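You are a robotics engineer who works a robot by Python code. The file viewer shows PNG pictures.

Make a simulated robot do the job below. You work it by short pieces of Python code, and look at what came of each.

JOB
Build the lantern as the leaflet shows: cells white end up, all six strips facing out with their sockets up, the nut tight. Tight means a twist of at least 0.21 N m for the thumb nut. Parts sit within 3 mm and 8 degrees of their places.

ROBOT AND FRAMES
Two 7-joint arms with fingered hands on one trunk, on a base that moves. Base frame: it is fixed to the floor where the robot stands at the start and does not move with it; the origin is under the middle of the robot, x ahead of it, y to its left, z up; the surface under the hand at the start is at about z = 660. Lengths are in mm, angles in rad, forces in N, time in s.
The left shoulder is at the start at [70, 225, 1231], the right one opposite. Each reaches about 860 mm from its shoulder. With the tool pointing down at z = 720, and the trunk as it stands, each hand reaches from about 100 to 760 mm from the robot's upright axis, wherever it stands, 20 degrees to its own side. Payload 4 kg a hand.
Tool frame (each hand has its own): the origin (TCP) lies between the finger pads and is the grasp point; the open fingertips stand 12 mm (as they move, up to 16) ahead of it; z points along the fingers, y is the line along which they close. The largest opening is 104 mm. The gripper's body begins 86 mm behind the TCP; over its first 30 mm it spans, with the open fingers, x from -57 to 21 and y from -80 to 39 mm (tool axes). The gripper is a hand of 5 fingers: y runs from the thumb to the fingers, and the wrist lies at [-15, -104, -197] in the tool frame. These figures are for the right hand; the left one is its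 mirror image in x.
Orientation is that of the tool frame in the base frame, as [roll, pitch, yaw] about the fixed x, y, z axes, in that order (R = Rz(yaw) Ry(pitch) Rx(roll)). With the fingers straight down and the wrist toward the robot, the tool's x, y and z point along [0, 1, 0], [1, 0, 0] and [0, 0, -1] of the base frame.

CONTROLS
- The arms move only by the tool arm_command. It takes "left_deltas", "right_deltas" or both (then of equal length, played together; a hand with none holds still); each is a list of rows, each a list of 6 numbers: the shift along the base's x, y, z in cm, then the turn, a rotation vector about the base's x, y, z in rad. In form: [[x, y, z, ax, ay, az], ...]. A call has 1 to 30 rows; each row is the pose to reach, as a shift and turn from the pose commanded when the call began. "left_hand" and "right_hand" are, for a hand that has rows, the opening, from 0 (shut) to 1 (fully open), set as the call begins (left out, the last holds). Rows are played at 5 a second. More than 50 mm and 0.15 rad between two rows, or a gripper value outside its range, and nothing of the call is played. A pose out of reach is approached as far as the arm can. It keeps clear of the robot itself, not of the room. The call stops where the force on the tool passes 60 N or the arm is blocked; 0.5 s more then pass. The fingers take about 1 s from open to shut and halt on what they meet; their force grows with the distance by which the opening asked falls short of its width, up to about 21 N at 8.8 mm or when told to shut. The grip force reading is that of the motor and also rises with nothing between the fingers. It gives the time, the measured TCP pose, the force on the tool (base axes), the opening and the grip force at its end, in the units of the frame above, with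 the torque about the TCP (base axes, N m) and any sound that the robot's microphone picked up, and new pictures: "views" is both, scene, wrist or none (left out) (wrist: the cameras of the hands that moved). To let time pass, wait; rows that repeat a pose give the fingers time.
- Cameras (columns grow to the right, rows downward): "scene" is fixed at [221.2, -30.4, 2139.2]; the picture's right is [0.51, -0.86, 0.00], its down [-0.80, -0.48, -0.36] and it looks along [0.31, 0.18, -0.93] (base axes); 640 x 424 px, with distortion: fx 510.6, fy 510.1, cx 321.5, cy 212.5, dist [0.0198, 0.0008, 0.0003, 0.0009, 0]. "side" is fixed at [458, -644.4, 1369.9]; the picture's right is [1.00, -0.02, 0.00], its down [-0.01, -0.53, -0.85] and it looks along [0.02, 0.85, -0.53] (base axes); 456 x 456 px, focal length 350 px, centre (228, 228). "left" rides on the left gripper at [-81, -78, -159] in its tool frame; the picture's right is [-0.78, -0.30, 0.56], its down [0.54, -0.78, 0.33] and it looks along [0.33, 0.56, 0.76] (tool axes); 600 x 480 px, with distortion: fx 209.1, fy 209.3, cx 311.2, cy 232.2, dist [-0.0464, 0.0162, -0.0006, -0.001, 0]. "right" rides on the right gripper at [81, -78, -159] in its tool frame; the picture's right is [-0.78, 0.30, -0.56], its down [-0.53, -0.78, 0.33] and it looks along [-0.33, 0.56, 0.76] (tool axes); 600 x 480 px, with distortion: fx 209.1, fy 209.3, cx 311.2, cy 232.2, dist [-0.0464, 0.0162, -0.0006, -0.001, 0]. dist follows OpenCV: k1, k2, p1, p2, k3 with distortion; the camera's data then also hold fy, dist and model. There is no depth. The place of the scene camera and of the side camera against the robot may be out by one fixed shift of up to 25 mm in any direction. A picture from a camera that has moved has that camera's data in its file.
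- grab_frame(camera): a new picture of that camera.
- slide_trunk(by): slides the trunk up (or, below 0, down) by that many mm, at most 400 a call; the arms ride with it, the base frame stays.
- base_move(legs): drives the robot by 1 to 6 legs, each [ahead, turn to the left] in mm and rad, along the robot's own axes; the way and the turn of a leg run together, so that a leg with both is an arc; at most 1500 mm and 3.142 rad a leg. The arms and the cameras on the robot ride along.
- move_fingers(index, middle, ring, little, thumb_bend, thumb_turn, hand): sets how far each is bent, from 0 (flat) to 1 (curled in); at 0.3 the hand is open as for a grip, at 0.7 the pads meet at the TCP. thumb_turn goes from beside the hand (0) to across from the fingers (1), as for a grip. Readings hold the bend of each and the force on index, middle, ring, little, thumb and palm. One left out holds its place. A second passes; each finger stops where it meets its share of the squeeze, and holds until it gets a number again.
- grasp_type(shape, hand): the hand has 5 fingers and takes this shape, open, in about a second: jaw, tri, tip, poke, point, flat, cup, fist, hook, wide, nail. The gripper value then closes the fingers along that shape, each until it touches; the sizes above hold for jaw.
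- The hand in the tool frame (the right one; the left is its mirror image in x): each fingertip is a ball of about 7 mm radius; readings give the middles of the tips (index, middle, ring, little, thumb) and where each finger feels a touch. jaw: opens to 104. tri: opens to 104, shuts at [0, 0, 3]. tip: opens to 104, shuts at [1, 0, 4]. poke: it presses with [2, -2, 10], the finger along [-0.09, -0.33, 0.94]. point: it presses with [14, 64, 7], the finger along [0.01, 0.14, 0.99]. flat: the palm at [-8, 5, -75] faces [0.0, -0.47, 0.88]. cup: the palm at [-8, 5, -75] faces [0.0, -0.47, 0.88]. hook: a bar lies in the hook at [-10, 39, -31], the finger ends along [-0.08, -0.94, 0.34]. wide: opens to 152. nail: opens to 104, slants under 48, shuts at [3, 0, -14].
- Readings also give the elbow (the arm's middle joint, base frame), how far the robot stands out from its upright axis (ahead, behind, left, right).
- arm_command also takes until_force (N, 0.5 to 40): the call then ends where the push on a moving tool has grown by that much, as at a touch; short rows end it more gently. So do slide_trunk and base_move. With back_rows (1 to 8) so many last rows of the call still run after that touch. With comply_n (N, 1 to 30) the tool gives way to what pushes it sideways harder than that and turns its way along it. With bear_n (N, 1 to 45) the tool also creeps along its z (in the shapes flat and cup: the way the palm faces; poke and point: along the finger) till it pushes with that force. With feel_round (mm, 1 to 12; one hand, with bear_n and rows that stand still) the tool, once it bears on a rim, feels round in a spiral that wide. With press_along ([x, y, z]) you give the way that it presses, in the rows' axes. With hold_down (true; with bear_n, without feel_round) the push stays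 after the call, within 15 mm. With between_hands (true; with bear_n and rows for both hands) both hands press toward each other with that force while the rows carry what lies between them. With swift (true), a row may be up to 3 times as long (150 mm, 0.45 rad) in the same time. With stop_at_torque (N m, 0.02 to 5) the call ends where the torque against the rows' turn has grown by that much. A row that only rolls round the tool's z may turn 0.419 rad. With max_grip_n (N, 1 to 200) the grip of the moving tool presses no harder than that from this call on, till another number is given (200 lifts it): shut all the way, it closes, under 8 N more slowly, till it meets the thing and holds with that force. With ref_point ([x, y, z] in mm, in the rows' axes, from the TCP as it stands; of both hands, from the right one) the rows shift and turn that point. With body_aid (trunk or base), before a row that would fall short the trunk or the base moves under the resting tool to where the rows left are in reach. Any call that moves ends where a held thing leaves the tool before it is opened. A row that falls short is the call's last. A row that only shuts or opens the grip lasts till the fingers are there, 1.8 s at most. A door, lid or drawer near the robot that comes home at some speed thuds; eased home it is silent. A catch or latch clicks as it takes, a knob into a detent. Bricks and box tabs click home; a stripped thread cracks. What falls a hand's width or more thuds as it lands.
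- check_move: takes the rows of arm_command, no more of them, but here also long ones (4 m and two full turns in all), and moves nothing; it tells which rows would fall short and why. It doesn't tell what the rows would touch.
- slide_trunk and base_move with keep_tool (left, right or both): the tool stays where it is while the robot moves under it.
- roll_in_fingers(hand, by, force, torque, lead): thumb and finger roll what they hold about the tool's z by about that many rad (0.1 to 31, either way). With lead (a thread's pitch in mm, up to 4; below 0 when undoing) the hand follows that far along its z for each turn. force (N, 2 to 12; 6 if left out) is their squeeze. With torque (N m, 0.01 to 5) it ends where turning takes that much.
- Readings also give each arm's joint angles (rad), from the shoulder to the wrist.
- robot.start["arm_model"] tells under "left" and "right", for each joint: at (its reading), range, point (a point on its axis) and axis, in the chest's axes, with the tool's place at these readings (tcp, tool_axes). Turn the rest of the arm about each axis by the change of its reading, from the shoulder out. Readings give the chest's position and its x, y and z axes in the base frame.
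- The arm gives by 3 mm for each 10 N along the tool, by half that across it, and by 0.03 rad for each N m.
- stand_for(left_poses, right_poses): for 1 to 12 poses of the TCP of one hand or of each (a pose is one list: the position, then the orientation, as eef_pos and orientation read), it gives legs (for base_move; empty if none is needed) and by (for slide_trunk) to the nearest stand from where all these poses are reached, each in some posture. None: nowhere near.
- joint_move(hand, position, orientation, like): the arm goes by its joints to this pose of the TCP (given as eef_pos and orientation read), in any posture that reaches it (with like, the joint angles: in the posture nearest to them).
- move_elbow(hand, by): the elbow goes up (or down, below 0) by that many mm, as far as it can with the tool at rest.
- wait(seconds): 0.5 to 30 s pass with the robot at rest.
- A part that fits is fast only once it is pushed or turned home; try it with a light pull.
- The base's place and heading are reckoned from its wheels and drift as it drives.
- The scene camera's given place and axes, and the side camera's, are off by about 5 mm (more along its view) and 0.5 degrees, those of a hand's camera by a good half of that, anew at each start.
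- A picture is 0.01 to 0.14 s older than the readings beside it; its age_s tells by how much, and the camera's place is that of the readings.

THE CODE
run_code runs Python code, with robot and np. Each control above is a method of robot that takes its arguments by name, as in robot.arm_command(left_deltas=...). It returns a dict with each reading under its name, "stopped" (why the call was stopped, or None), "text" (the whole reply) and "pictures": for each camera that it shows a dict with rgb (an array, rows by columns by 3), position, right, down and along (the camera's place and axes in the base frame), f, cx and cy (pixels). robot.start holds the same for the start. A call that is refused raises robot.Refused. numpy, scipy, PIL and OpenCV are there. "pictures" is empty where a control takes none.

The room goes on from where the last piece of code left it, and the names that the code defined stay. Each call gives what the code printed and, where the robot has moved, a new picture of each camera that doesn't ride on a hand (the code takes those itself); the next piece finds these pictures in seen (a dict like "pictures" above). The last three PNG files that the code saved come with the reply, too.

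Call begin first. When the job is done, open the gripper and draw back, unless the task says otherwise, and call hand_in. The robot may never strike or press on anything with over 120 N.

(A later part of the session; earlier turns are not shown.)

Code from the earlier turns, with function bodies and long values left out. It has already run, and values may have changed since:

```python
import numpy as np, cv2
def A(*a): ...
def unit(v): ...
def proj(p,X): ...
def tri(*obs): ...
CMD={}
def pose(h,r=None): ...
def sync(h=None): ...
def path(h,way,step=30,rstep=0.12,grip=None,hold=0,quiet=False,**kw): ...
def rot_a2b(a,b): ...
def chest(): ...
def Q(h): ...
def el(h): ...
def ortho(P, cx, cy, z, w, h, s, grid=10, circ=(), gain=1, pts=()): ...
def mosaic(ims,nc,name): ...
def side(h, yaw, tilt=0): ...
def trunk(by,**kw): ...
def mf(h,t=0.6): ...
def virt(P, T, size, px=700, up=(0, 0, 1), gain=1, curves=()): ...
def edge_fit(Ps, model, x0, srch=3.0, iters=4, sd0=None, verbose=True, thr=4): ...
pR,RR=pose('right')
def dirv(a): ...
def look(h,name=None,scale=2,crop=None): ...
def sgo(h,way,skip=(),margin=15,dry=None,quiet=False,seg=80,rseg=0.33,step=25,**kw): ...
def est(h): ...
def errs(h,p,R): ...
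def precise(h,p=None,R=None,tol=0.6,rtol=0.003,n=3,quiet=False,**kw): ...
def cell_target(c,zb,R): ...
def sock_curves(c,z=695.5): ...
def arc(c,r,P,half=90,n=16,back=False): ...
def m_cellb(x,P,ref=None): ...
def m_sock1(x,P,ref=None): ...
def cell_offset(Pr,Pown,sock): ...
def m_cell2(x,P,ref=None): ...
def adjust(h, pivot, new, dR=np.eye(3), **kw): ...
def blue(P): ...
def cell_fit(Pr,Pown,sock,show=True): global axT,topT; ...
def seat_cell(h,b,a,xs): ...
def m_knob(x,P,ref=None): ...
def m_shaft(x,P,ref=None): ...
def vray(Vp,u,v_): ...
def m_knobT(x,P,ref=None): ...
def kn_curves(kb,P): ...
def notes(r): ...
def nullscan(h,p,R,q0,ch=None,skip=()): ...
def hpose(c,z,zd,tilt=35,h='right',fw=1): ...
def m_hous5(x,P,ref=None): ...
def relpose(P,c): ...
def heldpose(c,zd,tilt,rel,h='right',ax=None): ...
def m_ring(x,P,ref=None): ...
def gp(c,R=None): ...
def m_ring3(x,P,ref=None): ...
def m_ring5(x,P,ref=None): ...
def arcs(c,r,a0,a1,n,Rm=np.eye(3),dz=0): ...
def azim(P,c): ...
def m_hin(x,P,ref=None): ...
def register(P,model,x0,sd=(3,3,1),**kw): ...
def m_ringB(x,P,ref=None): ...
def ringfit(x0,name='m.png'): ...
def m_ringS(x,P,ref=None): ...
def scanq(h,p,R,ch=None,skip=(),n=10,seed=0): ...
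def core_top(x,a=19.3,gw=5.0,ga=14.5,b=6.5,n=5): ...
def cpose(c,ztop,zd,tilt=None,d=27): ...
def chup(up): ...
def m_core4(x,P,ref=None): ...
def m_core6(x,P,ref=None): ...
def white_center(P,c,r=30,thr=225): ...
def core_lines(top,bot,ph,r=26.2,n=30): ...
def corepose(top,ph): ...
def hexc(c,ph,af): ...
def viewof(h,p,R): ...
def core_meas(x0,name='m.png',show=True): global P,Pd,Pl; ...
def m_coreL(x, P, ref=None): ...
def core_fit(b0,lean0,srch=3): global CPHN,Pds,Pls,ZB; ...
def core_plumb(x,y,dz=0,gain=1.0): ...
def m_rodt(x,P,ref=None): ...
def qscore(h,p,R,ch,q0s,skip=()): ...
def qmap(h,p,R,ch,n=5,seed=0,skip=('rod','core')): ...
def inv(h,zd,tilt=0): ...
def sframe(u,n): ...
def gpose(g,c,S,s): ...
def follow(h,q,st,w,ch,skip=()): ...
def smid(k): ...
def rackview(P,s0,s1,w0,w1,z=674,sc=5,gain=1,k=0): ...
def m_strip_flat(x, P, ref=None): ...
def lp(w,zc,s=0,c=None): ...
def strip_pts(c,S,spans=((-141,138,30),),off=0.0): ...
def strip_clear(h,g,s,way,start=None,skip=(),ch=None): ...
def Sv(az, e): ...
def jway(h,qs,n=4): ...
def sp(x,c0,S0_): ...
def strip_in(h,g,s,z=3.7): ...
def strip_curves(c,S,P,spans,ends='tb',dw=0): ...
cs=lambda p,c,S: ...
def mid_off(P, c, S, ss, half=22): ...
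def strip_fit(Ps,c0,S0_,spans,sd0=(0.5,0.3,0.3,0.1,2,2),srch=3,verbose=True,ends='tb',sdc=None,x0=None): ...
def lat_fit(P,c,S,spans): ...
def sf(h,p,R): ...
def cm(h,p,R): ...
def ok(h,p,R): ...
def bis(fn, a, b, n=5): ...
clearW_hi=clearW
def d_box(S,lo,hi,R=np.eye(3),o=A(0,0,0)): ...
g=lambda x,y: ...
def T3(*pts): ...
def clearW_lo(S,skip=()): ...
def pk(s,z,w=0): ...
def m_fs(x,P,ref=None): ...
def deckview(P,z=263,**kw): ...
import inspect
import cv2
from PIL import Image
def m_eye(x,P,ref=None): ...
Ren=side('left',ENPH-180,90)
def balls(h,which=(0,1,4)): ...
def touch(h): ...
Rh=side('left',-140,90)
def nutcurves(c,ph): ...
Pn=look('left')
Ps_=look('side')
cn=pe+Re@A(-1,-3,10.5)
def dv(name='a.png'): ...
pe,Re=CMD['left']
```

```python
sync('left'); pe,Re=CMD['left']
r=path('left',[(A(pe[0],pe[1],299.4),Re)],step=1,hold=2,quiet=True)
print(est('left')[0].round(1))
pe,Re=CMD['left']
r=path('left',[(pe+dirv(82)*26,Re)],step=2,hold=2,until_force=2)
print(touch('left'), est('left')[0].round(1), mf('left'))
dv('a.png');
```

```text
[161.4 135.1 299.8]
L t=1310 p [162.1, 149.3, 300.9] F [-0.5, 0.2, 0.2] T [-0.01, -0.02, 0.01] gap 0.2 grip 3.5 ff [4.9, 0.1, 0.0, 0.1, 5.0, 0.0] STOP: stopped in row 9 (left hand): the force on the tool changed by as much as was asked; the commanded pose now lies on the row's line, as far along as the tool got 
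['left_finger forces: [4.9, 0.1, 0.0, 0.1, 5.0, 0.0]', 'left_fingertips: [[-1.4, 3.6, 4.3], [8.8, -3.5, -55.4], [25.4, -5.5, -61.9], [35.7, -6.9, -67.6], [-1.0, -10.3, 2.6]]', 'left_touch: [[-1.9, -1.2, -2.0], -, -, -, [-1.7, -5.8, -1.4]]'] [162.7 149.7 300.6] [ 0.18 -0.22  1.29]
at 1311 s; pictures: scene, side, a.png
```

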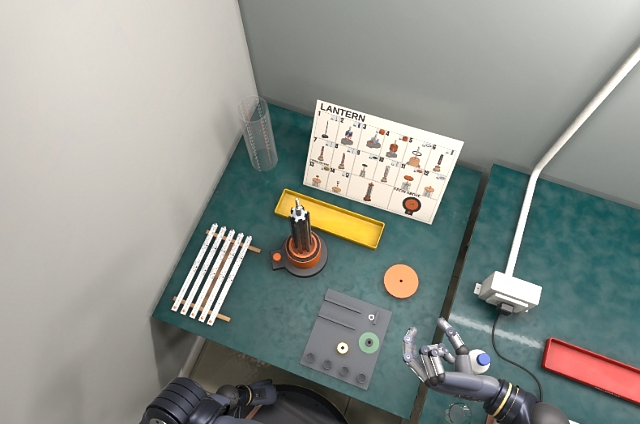

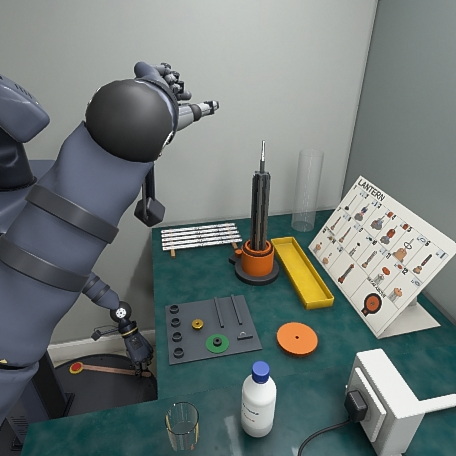

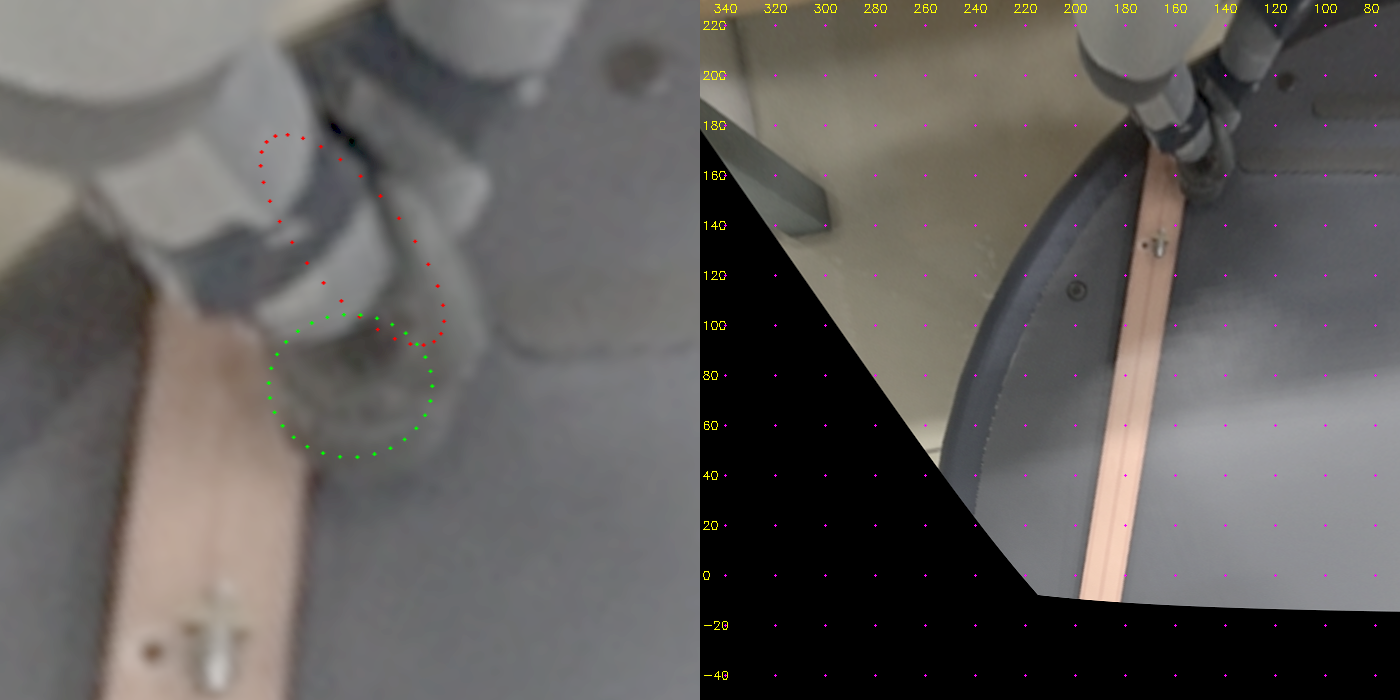

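```python
for k in range(2):
    pe,Re=CMD['left']
    r=path('left',[(pe+A(0,0,0.5),Re)],step=0.5,hold=4,quiet=True)
    print(CMD['left'][0].round(1), est('left')[0].round(1), mf('left'), touch('left')[2])
dv('a.png');
```

```text
[162.1 149.3 301.4] [162.7 149.4 300.6] [ 0.16 -0.09  0.79] left_touch: [[-1.4, -0.8, -2.7], -, -, -, [-2.2, -5.9, -1.2]]
[162.1 149.3 301.9] [162.8 149.4 300.6] [-0.24 -0.08  1.28] left_touch: [[-1.1, -0.2, -1.8], -, -, -, [-2.0, -5.9, -1.1]]
at 1314 s; pictures: scene, side, a.png
```

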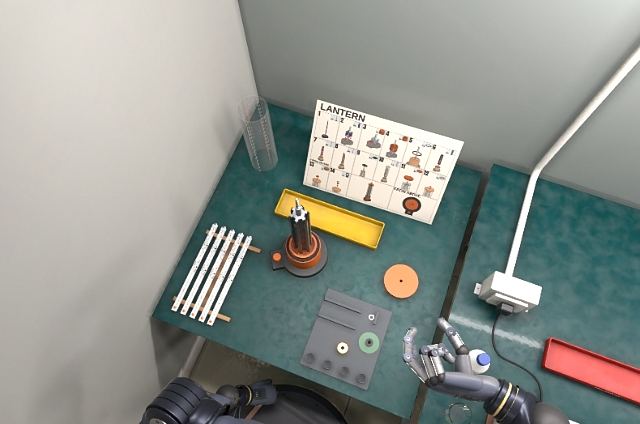

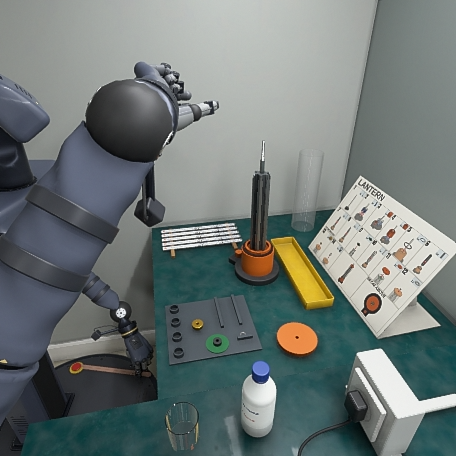

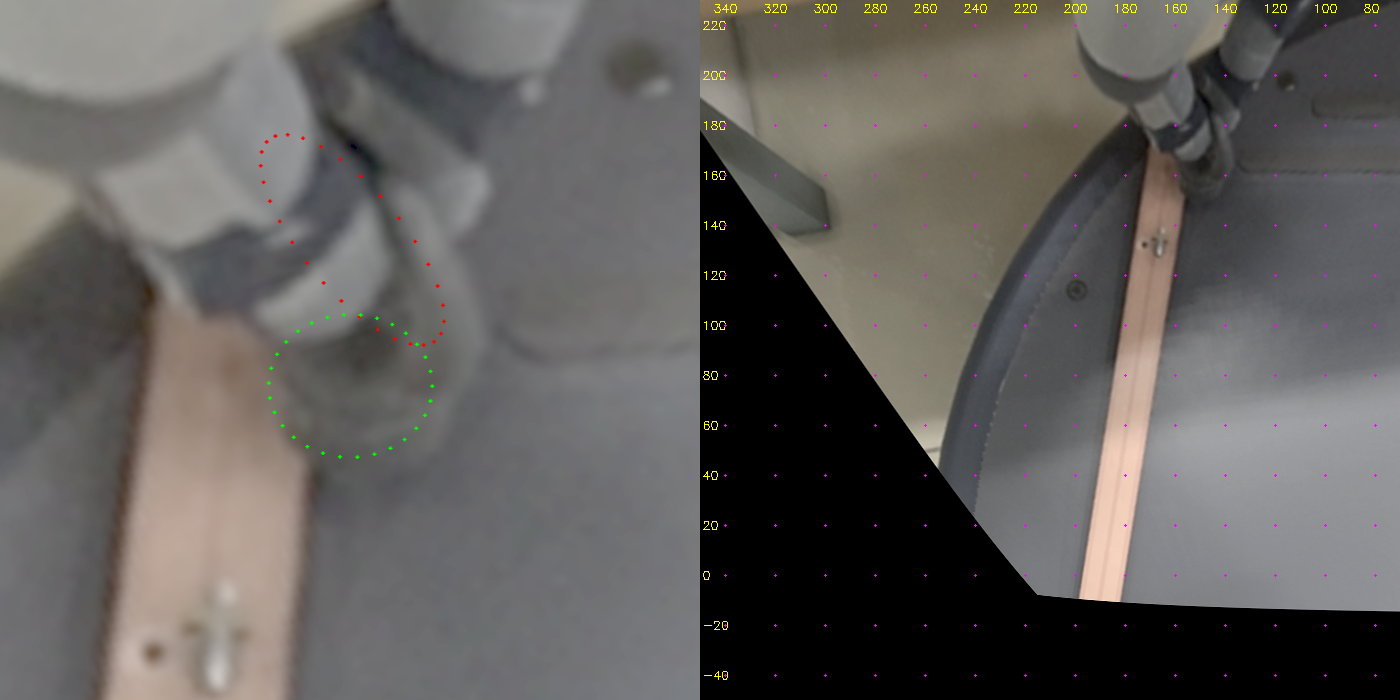

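```python
pe,Re=CMD['left']
r=path('left',[(pe+A(0,0,4),Re),(pe+A(0,0,5)-dirv(82)*18,Re)],step=3,hold=2,quiet=True)
pe,Re=CMD['left']
piv=pe+A(0,0,-37)
dR=RR.from_rotvec(dirv(-8)*np.radians(-12)).as_matrix() if hasattr(RR,'from_rotvec') else None
if dR is None:
    from scipy.spatial.transform import Rotation as Rot
    dR=Rot.from_rotvec(dirv(-8)*np.radians(-12)).as_matrix()
print(dR@A(0,0,1))
adjust('left',piv,piv,dR,skip=('deck','eye'))
print(est('left')[0].round(1), mf('left'), touch('left'))
el('left')
Pn,Ps_=dv('a.png');
```

```text
[0.029 0.206 0.978]
[161.6 139.2 305.1] [-0.2   0.04 -0.3 ] ['left_finger forces: [4.6, 0.1, 0.1, 0.1, 4.8, 0.1]', 'left_fingertips: [[-1.4, 3.6, 4.3], [8.8, -3.5, -55.4], [25.4, -5.5, -61.9], [35.7, -6.9, -67.6], [0.6, -10.0, 2.7]]', 'left_touch: [[-2.1, -0.7, -2.4], -, -, -, [-0.4, -6.4, -0.5]]']
  q [-0.538  0.361 -0.353  1.374  1.587 -0.461 -1.7  ] elbow [-71.5, 333.9, 720.8] out [461.0, 270.0, 406.0, 579.0] chest z 998.3 clear (np.float64(31.869942138170472), 'deck')
at 1319 s; pictures: scene, side, a.png
```

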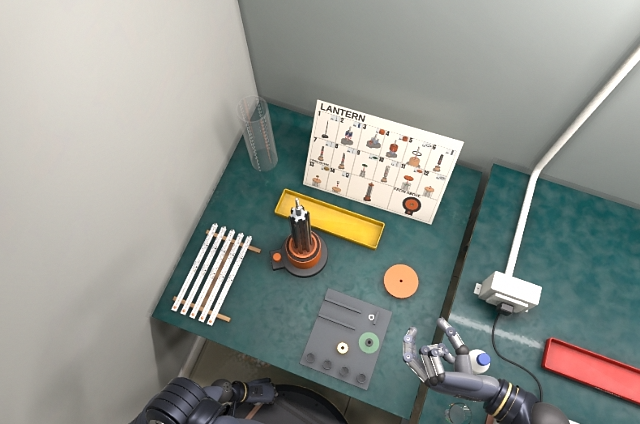

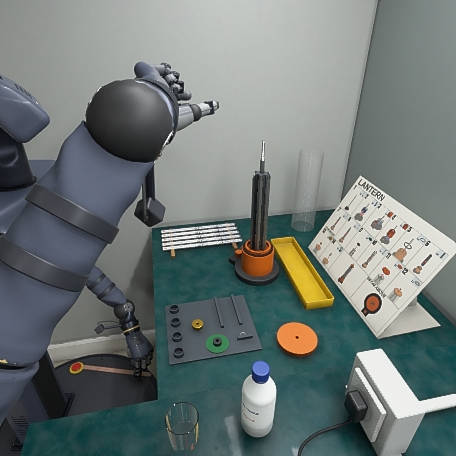

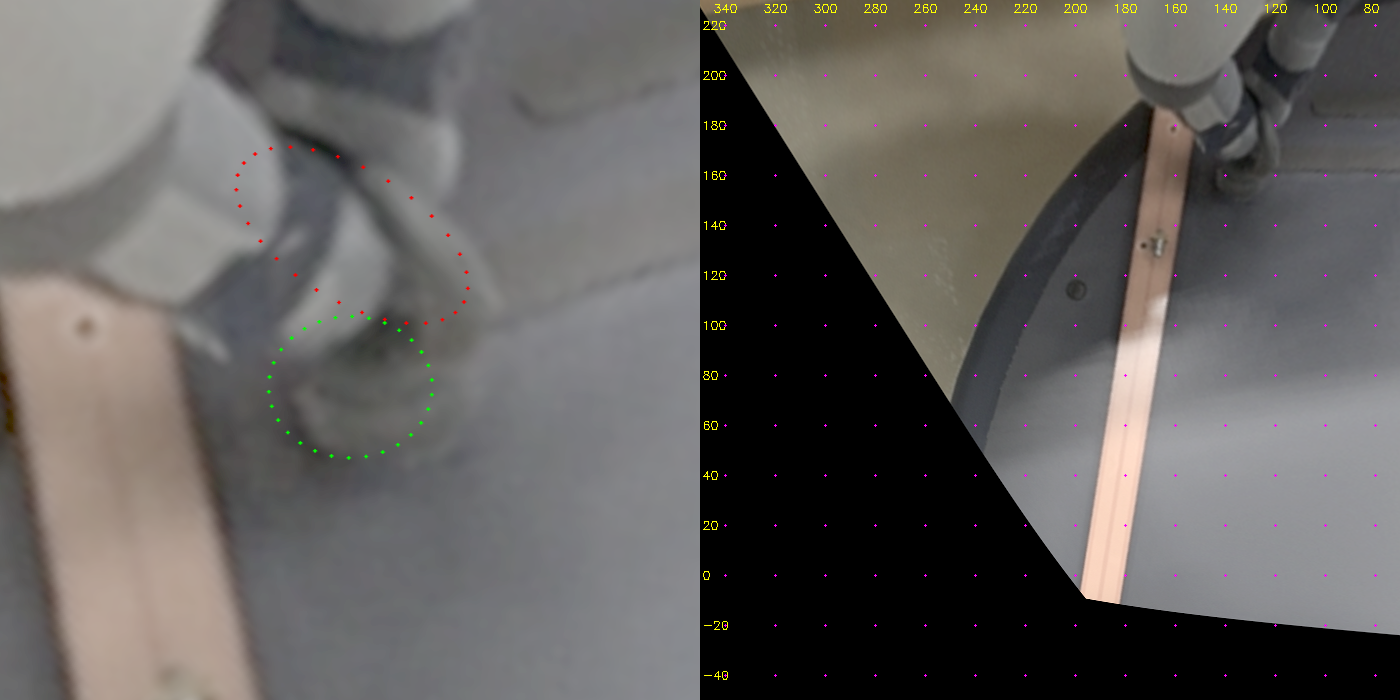

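```python
pe,Re=CMD['left']
r=path('left',[(A(pe[0],pe[1],300.5),Re)],step=2,hold=2,quiet=True)
for k in range(7):
    pe,Re=CMD['left']
    r=path('left',[(pe+A(0,0,-0.8),Re)],step=1,hold=4,quiet=True)
    f=mf('left'); print(CMD['left'][0].round(1), est('left')[0].round(1), f, touch('left')[2])
    if f[2]>0.55: break
```

```text
[160.7 139.1 299.7] [161.7 139.9 299.4] [ 0.09  0.   -0.29] left_touch: [[-1.2, -1.3, -2.2], -, -, -, [-1.3, -6.2, -0.6]]
[160.7 139.1 298.9] [161.6 139.3 297.6] [-0.25 -0.04 -0.27] left_touch: [[-2.4, -1.2, -1.5], -, -, -, [-0.9, -6.6, -1.4]]
[160.7 139.1 298.1] [161.5 139.3 297.1] [ 0.07 -0.08  0.76] left_touch: [[-2.3, -1.1, -1.5], -, -, -, [-1.0, -5.9, -0.6]]
at 1325 s; pictures: scene, side
```

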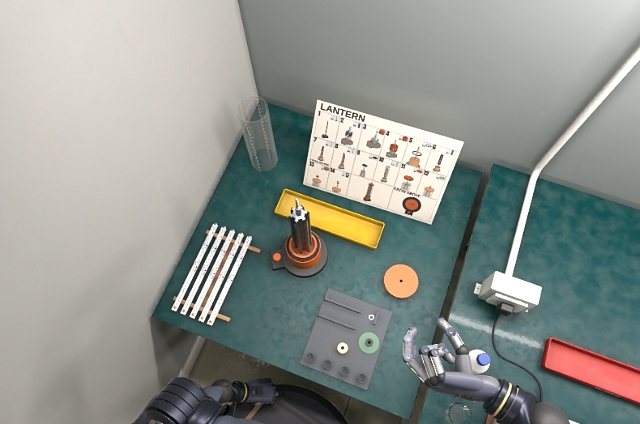

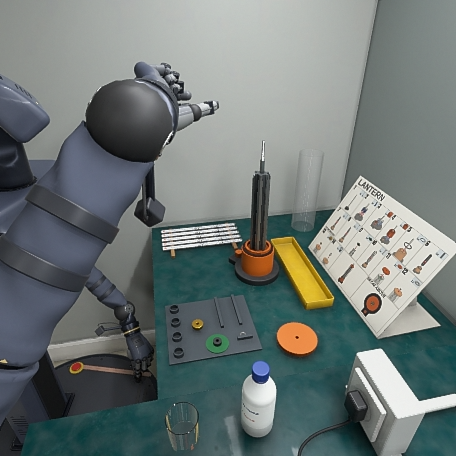

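```python
pe,Re=CMD['left']
p1=A(pe[0],pe[1],298.8)+dirv(82)*2
p2=A(pe[0],pe[1],298.0)+dirv(82)*6
p3=A(pe[0],pe[1],298.0)+dirv(82)*26
r=path('left',[(p1,Re),(p2,Re),(p3,Re)],step=2,hold=3,until_force=2.5)
print(CMD['left'][0].round(1), est('left')[0].round(1), mf('left'), touch('left'))
dv('a.png');
```

```text
L t=1329 p [164.6, 163.2, 298.6] F [-0.8, 0.1, -0.6] T [0.02, -0.02, 0.0] gap 0.2 grip 3.6 ff [4.1, 0.0, 0.0, 0.0, 4.3, 0.0]  
[164.3 164.8 298. ] [164.4 164.  297.7] [ 0.08  0.22 -0.29] ['left_finger forces: [4.1, 0.0, 0.0, 0.0, 4.3, 0.0]', 'left_fingertips: [[-1.4, 3.6, 4.3], [8.8, -3.5, -55.4], [25.4, -5.5, -61.9], [35.7, -6.9, -67.6], [-1.1, -8.9, 3.5]]', 'left_touch: [[-1.9, -0.3, -3.4], -, -, -, [-0.5, -6.4, -1.6]]']
at 1330 s; pictures: scene, side, a.png
```

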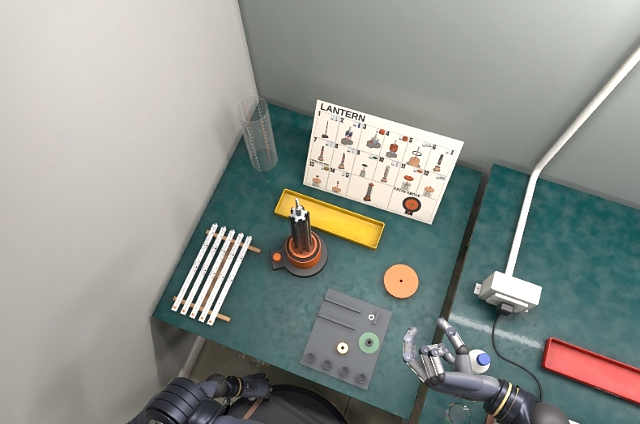

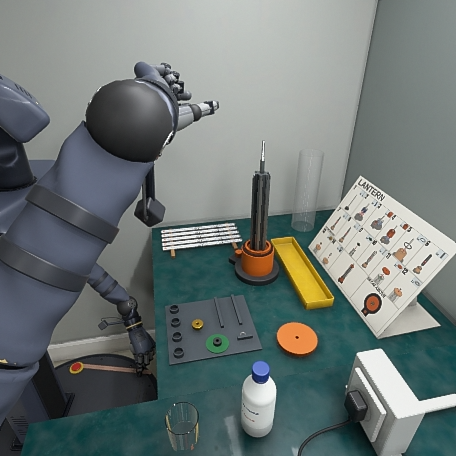

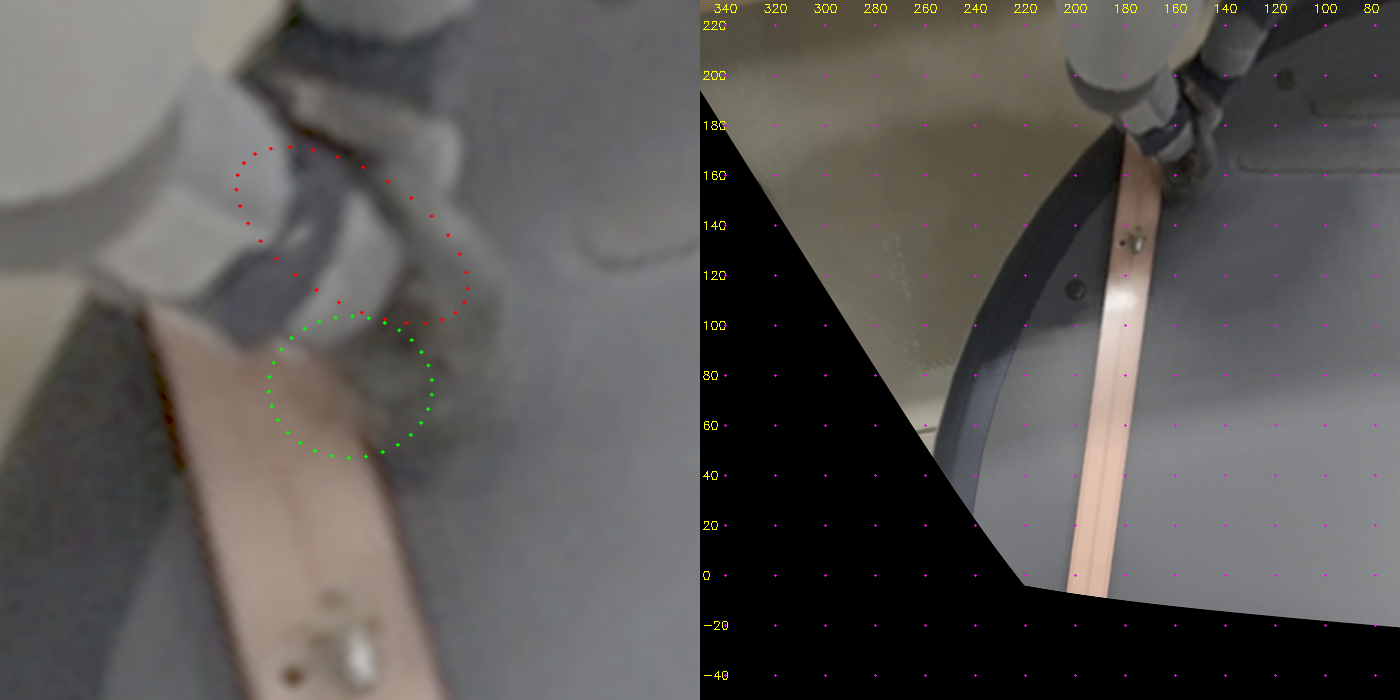

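```python
def deckfit(P,c,ang,span=(-55,75),z=263):
    # line through c at angle ang; returns updated (c, ang) with c moved only sideways
    def mod(x,P_,ref=None):
        u=dirv(ang+x[1]); n=dirv(ang+x[1]+90); s=np.linspace(*span,40)[:,None]
        cc=A(c[0],c[1],z)+dirv(ang+90)*x[0]
        return [cc+s*u+n*(8+x[2]),cc+s*u-n*(8+x[2])]
    im=cv2.GaussianBlur(P['rgb'].astype(np.float32),(0,0),0.7); red=im[...,0]-im[...,2]
    best=None
    for d in np.arange(-30,30.1,1.5):
        for a in np.arange(-12,12.1,0.75):
            u=dirv(ang+a); n=dirv(ang+a+90); s=np.linspace(*span,20)[:,None]
            X=np.vstack([A(c[0],c[1],z)+dirv(ang+90)*d+s*u+n*k for k in (-6,0,6)])
            uv=proj(P,X); v=cv2.remap(red,uv[None,:,0].astype(np.float32),uv[None,:,1].astype(np.float32),cv2.INTER_LINEAR).mean()
            if best is None or v>best[0]: best=(v,d,a)
    x=edge_fit([dict(P,nomask=1)],mod,A(best[1],best[2],0),srch=3,sd0=(5,3,1),verbose=False)
    c2=A(c[0],c[1],z)+dirv(ang+90)*x[0]; a2=ang+x[1]
    print('centre',c2.round(1),'r %.0f'%np.hypot(*c2[:2]),'ang %.1f'%a2,'socket end',(c2+dirv(a2)*143).round(0)[:2],'r %.0f'%np.hypot(*(c2+dirv(a2)*143)[:2]),'dot end',(c2-dirv(a2)*141.7).round(0)[:2])
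    return c2,a2
Pn=look('left'); FC2,FA2=deckfit(Pn,A(57,186,263),-8)
pe,Re=CMD['left']
r=path('left',[(pe+dirv(84)*25,Re)],step=2.5,hold=3,until_force=2.5)
print(CMD['left'][0].round(1), est('left')[0].round(1), mf('left'), touch('left'))
Pn,Ps_=dv('a.png'); FC2,FA2=deckfit(Pn,FC2,FA2)
```

```text
centre [ 57.1 186.8 263. ] r 195 ang -7.6 socket end [199. 168.] r 260 dot end [-83. 206.]
L t=1332 p [169.0, 188.2, 297.0] F [-0.7, -0.1, 0.0] T [0.02, -0.01, -0.02] gap 0.2 grip 2.8 ff [3.4, 0.1, 0.0, 0.0, 3.9, 0.0]  
[166.9 189.7 298. ] [168.  189.1 297.1] [0.12 0.27 0.79] ['left_finger forces: [3.4, 0.1, 0.0, 0.0, 3.9, 0.0]', 'left_fingertips: [[-1.4, 3.6, 4.3], [9.0, -2.8, -54.2], [25.2, -6.4, -60.7], [36.8, -6.8, -67.4], [-0.1, -8.8, 3.5]]', 'left_touch: [[-1.9, -0.7, -3.3], -, -, -, [-0.6, -6.1, -2.7]]']
centre [ 59.  201.2 263. ] r 210 ang -3.5 socket end [202. 192.] r 279 dot end [-82. 210.]
at 1333 s; pictures: scene, side, a.png
```

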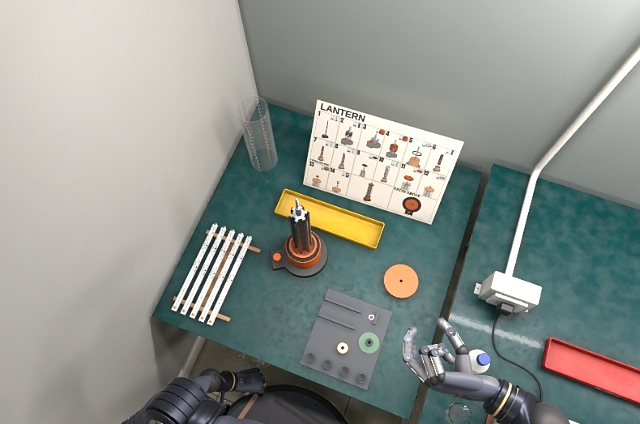

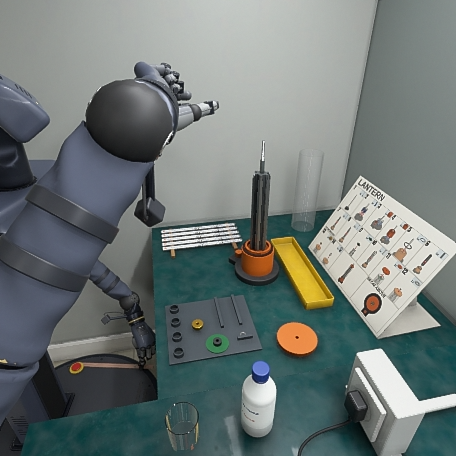

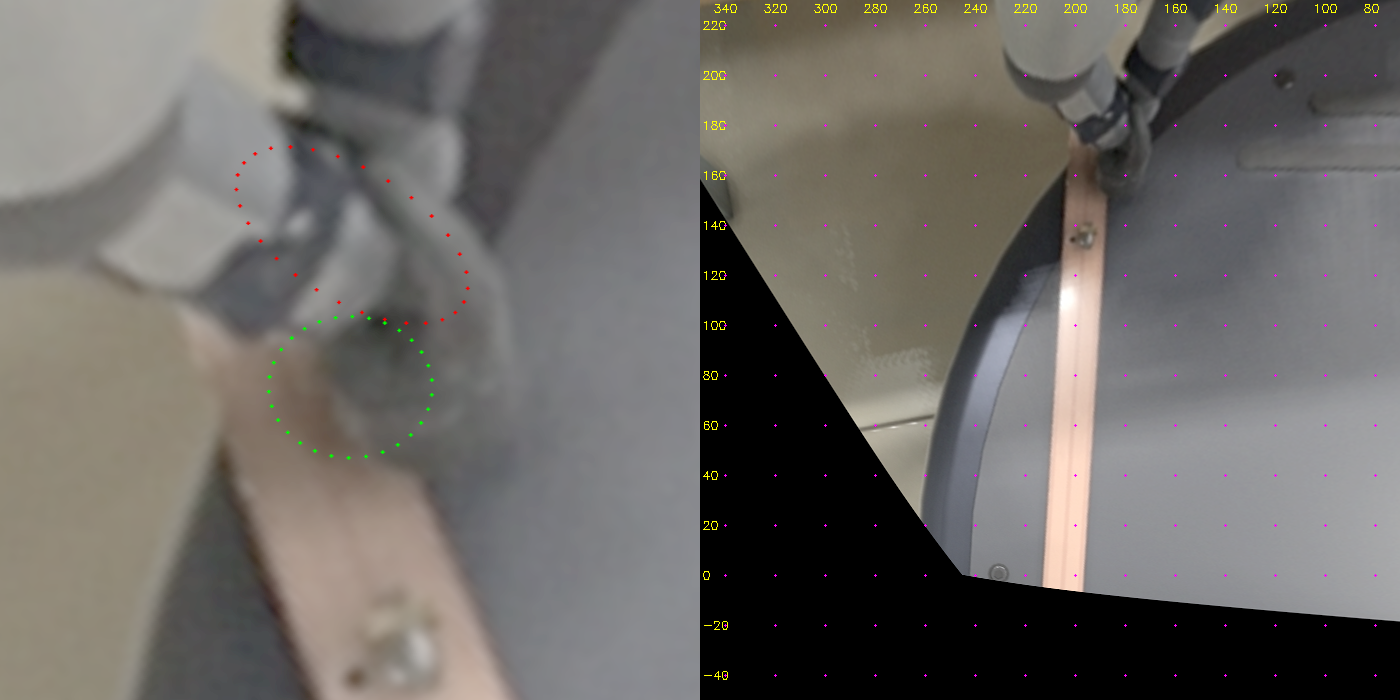

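```python
pe,Re=CMD['left']
r=path('left',[(pe+A(0,0,0.6)+dirv(88)*2,Re),(pe+A(0,0,0.5)+dirv(88)*20,Re)],step=2.5,hold=3,until_force=2.5)
print(CMD['left'][0].round(1), est('left')[0].round(1), mf('left'), touch('left'))
Pn,Ps_=dv('a.png'); FC2,FA2=deckfit(Pn,FC2,FA2)
```

```text
L t=1336 p [169.5, 209.8, 297.0] F [-0.2, 0.7, -0.2] T [0.0, -0.02, -0.01] gap 0.2 grip 2.9 ff [2.9, 0.1, 0.1, 0.1, 3.1, 0.0]  
[167.6 209.7 298.5] [169.  210.2 297.3] [-0.4   0.38 -0.23] ['left_finger forces: [2.9, 0.1, 0.1, 0.1, 3.1, 0.0]', 'left_fingertips: [[-1.4, 3.6, 4.3], [9.7, -2.8, -52.4], [25.2, -6.4, -60.7], [36.8, -6.8, -67.4], [-1.2, -8.1, 2.7]]', 'left_touch: [[-1.9, -0.8, -2.9], -, -, -, [-1.1, -5.4, -3.1]]']
centre [ 59.  201.2 263. ] r 210 ang -3.4 socket end [202. 193.] r 279 dot end [-82. 210.]
at 1336 s; pictures: scene, side, a.png
```

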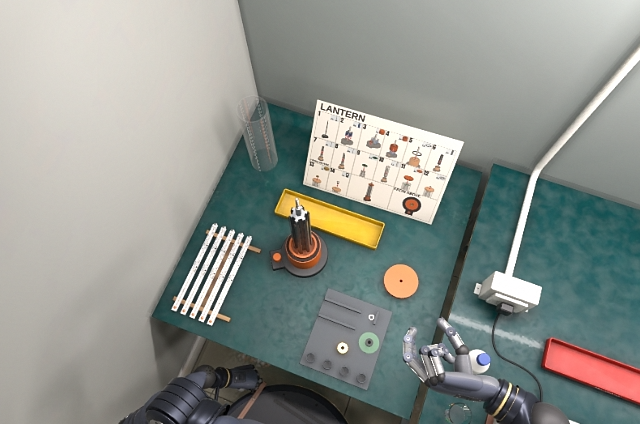

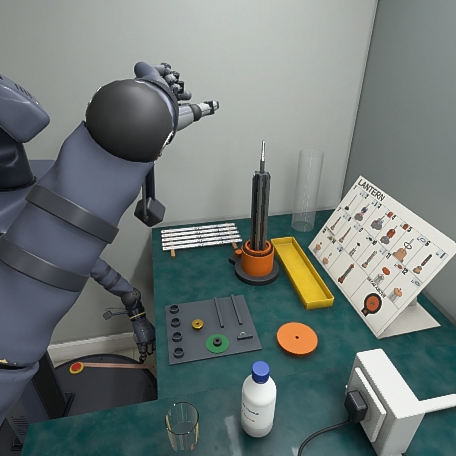

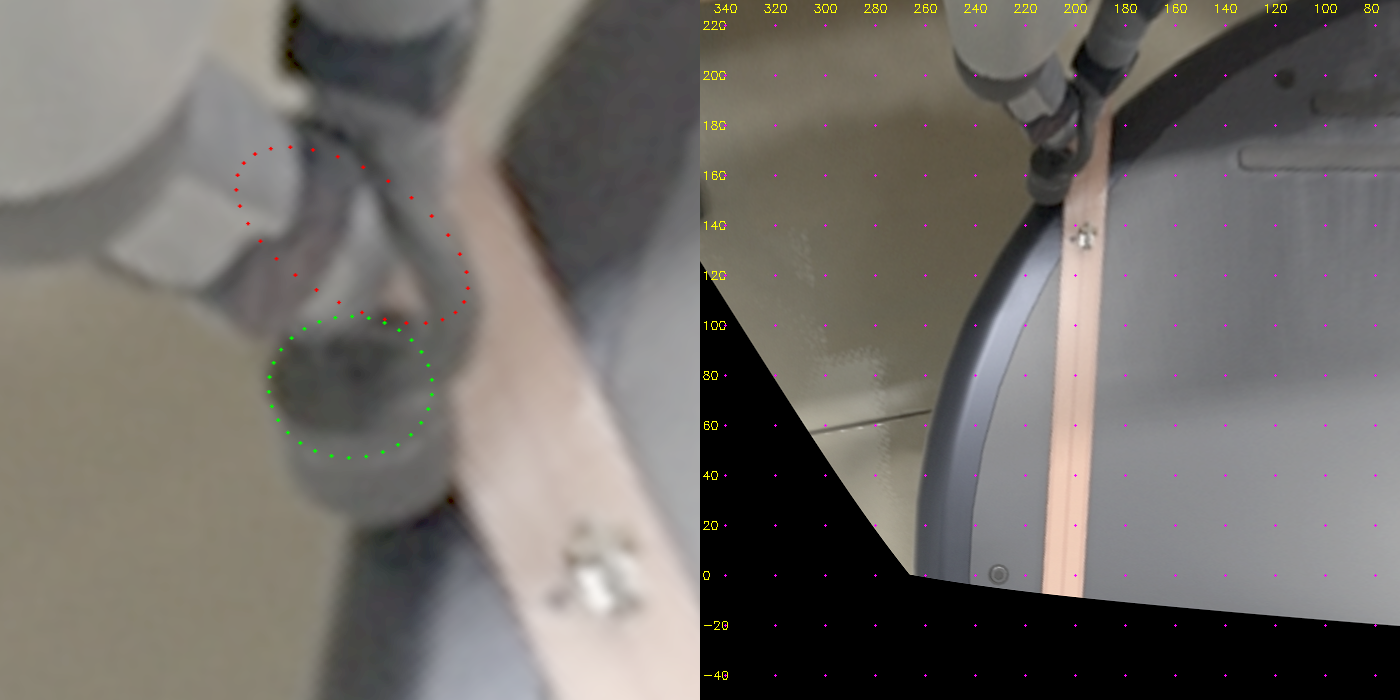

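```python
pe,Re=CMD['left']
r=path('left',[(pe+A(0,0,14),Re)],step=4,hold=2,quiet=True)
print(touch('left'))
Rv=side('left',-140,90)
print(cm('left',A(225,215,262),Rv)[:400])
for az in (44,52):
    out=[]
    for rr in (270,276,280,284,288,292,296,302):
        t=cm('left',dirv(az)*rr+A(0,0,262),Rv)
        out.append((rr,t[:70]))
    for o in out: print(az,o)
```

```text
['left_finger forces: [2.9, 0.0, 0.0, 0.0, 3.1, 0.1]', 'left_fingertips: [[-1.4, 3.6, 4.3], [9.7, -2.8, -52.4], [25.2, -6.4, -60.7], [36.8, -6.8, -67.4], [-1.2, -8.1, 2.7]]', 'left_touch: [[-2.1, 0.0, -4.2], -, -, -, [-1.7, -5.6, -3.5]]']
every row is in reach
left fingertips at the last pose, as now bent (base frame): [[227.0, 211.0, 257.0], [231.0, 223.0, 313.0], [242.0, 236.0, 321.0], [250.0, 244.0, 327.0], [220.0, 220.0, 258.0]]
44 (270, 'left hand would fall short: row 1 (row 1: the arm would meet the robot')
44 (276, 'left hand would fall short: row 1 (row 1: the arm would meet the robot')
44 (280, 'left hand would fall short: row 1 (row 1: the arm would meet the robot')
44 (284, 'left hand would fall short: row 1 (row 1: the arm would meet the robot')
44 (288, 'every row is in reach\nleft fingertips at the last pose, as now bent (b')
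44 (292, 'every row is in reach\nleft fingertips at the last pose, as now bent (b')
44 (296, 'every row is in reach\nleft fingertips at the last pose, as now bent (b')
44 (302, 'every row is in reach\nleft fingertips at the last pose, as now bent (b')
52 (270, 'left hand would fall short: row 1 (row 1: the arm would meet the robot')
52 (276, 'left hand would fall short: row 1 (row 1: the arm would meet the robot')
52 (280, 'left hand would fall short: row 1 (row 1: the arm would meet the robot')
52 (284, 'left hand would fall short: row 1 (row 1: the arm would meet the robot')
52 (288, 'every row is in reach\nleft fingertips at the last pose, as now bent (b')
52 (292, 'every row is in reach\nleft fingertips at the last pose, as now bent (b')
52 (296, 'every row is in reach\nleft fingertips at the last pose, as now bent (b')
52 (302, 'every row is in reach\nleft fingertips at the last pose, as now bent (b')
at 1337 s; pictures: scene, side
```

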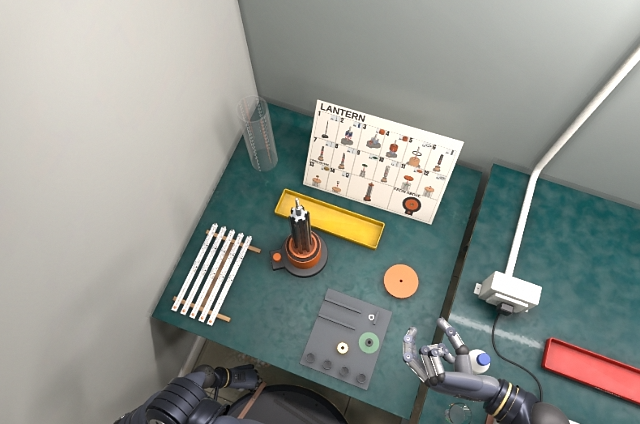

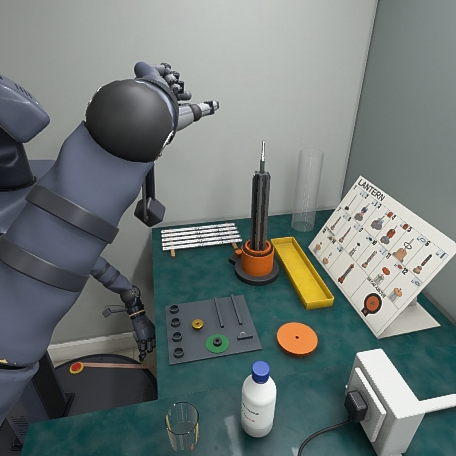

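```python
sgo('left',[(A(140,215,335),Rh),(A(105,225,330),Rh)],skip=('deck','eye'),step=12)
print(touch('left'))
r=trunk(200); sync('left'); sync('right')
r=trunk(1400-chest()[0][2]); sync('left'); sync('right'); print(pose('left')[0], touch('left'))
wayU=[(A(220,230,790),side('left',-112,88)),(A(350,170,880),side('left',-92,88)),(A(391,68,915),Ren)]
res=sgo('left',wayU,skip=('eye',),dry=(Q('left'),CMD['left'],None))
```

```text
L t=1341 p [107.0, 223.1, 329.3] F [1.3, -0.5, -0.6] T [0.0, 0.02, 0.0] gap 0.2 grip 2.5 ff [2.5, 0.0, 0.1, 0.0, 2.7, 0.0]  
  q [-0.812  0.267 -0.014  1.573  1.292 -0.552 -1.702] elbow [-148.5, 312.0, 766.0] out [461.0, 270.0, 376.0, 580.0] chest z 998.8 clear (np.float64(55.83300851182952), 'deck')
['left_finger forces: [2.5, 0.0, 0.1, 0.0, 2.7, 0.0]', 'left_fingertips: [[-1.4, 3.6, 4.3], [9.7, -2.8, -52.4], [25.2, -6.4, -60.7], [36.8, -6.8, -67.4], [-1.1, -6.7, 2.2]]', 'left_touch: [[-1.6, 0.8, -2.8], -, -, -, [-1.6, -5.0, -2.7]]']
trunk [-0.1, 0.5, 1197.0] None
trunk [0.2, 0.4, 1401.6] None
[107.  222.9 731.3] ['left_finger forces: [2.5, 0.0, 0.1, 0.0, 2.7, 0.0]', 'left_fingertips: [[-1.4, 3.6, 4.3], [9.7, -2.8, -52.4], [25.2, -6.4, -60.7], [36.8, -6.8, -67.4], [-1.1, -6.7, 2.2]]', 'left_touch: [[-1.6, 0.8, -2.8], -, -, -, [-1.6, -5.0, -2.7]]']
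dry [391.  68. 915.] (-16.2, 'column') 0 elbow moves [24, -15] [-0.27 -0.08 -0.44  1.95 -0.5  -1.16  0.52] elbow [  -0.  190. 1081.] arm/body 36 -25
at 1347 s; pictures: scene, side
```

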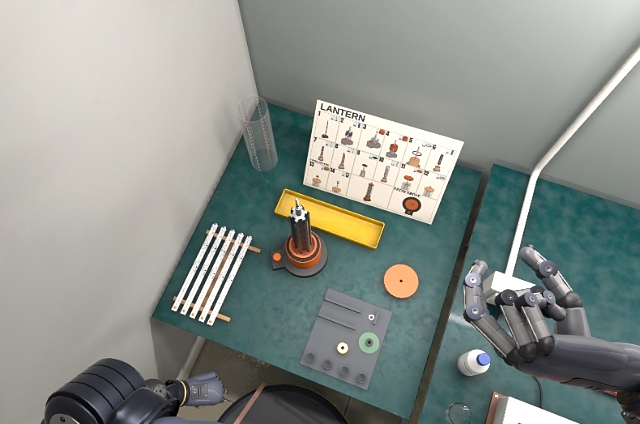

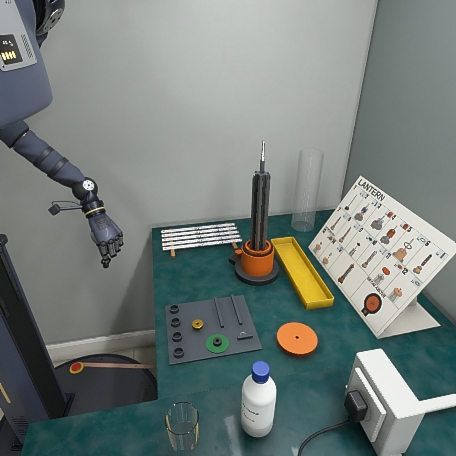

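```python
Rn2=side('left',-95,90)
wayU=[(A(220,230,790),side('left',-112,88)),(A(340,200,870),side('left',-98,89)),(A(400,190,885),Rn2)]
res=sgo('left',wayU,skip=('eye',),dry=(Q('left'),CMD['left'],None))
def tiltx(R,deg):  # lean the hand about its own x; positive: wrist goes toward the thumb side
    a=np.radians(deg); Rl=np.array([[1,0,0],[0,np.cos(a),np.sin(a)],[0,-np.sin(a),np.cos(a)]]); return R@Rl
print((tiltx(Rn2,20)@A(0,-104,-197)).round(), (Rn2@A(0,-104,-197)).round(), tiltx(Rn2,20).round(2))
q,st,ch,_,_=res; dz=1231-chest()[0][2]
for w in ([(A(400,190,695),Rn2)],[(A(400,190,720),tiltx(Rn2,20)),(A(400,190,692),tiltx(Rn2,20))]):
    sgo('left',w,skip=('eye','mat','slab','table'),dry=(q,(st[0]+A(0,0,dz),st[1]),chup(dz)))
```

```text
dry [400. 190. 885.] (63.2, 'lwall') 0 elbow moves [24] [-0.31  0.06 -0.08  1.95  0.03 -0.99  0.01] elbow [ -12.  244. 1082.] arm/body 83 50
[-164.   14.  150.] [-104.    9.  197.] [[ 0.09  0.94  0.34]
 [ 1.   -0.08 -0.03]
 [-0.    0.34 -0.94]]
dry [400. 190. 695.] (19.8, 'slab') 0 elbow moves [] [-0.31  0.06 -0.08  1.89  0.02 -0.93  0.01] elbow [-12. 243. 911.] arm/body 83 50
dry [400. 190. 692.] (15.0, 'slab') 0.001 elbow moves [] [-0.47  0.07 -0.07  1.83  0.02 -0.36  0.01] elbow [-61. 246. 928.] arm/body 81 48
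at 1347 s; pictures: none, as the robot has not moved
```

```python
sgo('left',wayU,skip=('eye',),step=18)
r=trunk(1245-chest()[0][2]); sync('left'); sync('right')
clearW=clearW_hi
precise('left',A(400,190,712),Rn2,skip=('eye',))
print(touch('left'))
Pn=look('left'); Ps_=look('side')
pe,Re=est('left'); cn=pe+Re@A(-1.3,-2,8)
mosaic([virt(p,cn+A(0,0,-8),80,px=700,gain=1.8,curves=nutcurves(cn,85))['rgb'] for p in [Pn,Ps_]],2,'a.png')
```

```text
L t=1353 p [401.5, 188.8, 886.2] F [-0.1, -0.7, 0.8] T [0.01, -0.02, -0.03] gap 0.2 grip 3.1 ff [3.3, 0.1, 0.0, 0.1, 3.6, 0.1]  
  q [-0.281  0.237 -0.22   1.953  0.014 -0.995  0.237] elbow [2.1, 297.0, 1086.8] out [460.0, 270.0, 361.0, 579.0] chest z 1402.1 clear (np.float64(95.9138255539086), 'core')
trunk [-0.4, -0.4, 1245.0] None
precise left 2 [400. 190. 712.] err [0.56 0.83 0.28] [ 0.05  0.13 -0.03]
['left_finger forces: [3.1, 0.0, 0.0, 0.0, 3.3, 0.0]', 'left_fingertips: [[-1.9, 3.8, 3.1], [9.7, -2.8, -52.4], [25.2, -6.4, -60.7], [36.8, -6.8, -67.4], [-0.3, -5.8, 1.8]]', 'left_touch: [[-2.4, -0.3, -3.3], -, -, -, [-1.2, -3.8, -3.1]]']
at 1359 s; pictures: scene, side, a.png
```

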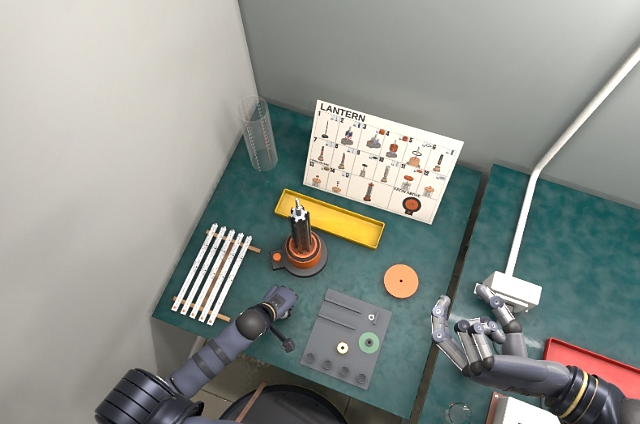

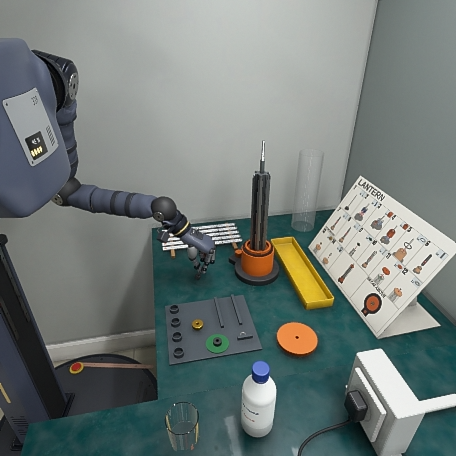

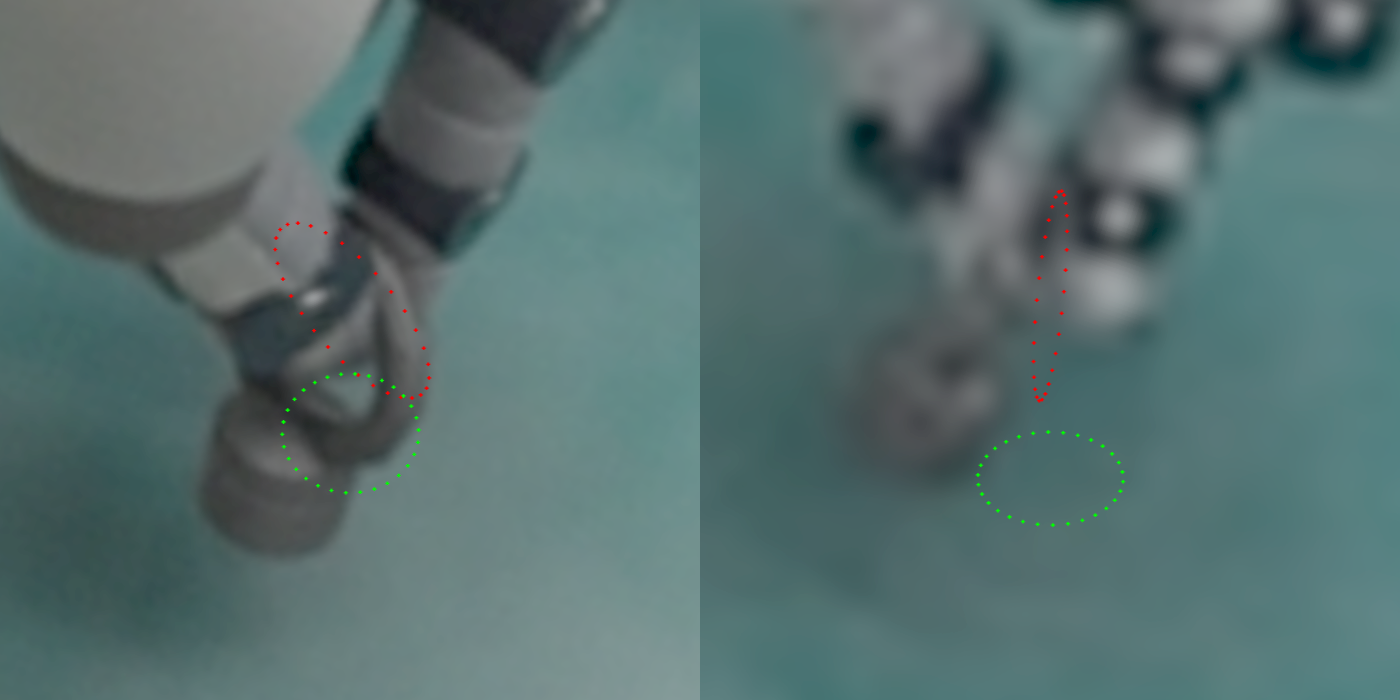

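```python
T0=cn+A(0,0,-8)
Va=virt(Pn,T0,80,px=700); Vb=virt(Ps_,T0,80,px=700)
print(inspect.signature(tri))
Xb=tri((Va,(272,503)),(Vb,(208,425))); print(Xb)
Xb=Xb[0] if isinstance(Xb,tuple) else Xb
top=pe+Re@A(-1.8,-1.5,-4.5)
ax=unit(top-Xb); print(ax.round(3), np.linalg.norm(top-Xb), (Re.T@ax).round(3))
dR=rot_a2b(ax,A(0,0,1.))
adjust('left',top,top+A(0,0,-3),dR,skip=('eye',))
Pn=look('left'); Ps_=look('side')
pe,Re=est('left'); top=pe+Re@A(-1.8,-1.5,-4.5); cn=top-A(0,0,12)
print(top.round(1),touch('left'))
mosaic([virt(p,cn+A(0,0,-8),80,px=700,gain=1.8,curves=nutcurves(cn,85))['rgb'] for p in [Pn,Ps_]],2,'a.png')
```

```text
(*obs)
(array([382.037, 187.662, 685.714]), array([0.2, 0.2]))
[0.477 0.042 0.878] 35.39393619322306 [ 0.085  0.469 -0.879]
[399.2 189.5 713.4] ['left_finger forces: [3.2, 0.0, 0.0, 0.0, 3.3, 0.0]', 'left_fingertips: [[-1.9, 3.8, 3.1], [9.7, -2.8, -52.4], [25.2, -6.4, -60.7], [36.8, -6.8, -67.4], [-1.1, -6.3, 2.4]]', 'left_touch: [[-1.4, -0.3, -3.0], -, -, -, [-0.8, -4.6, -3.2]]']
at 1363 s; pictures: scene, side, a.png
```

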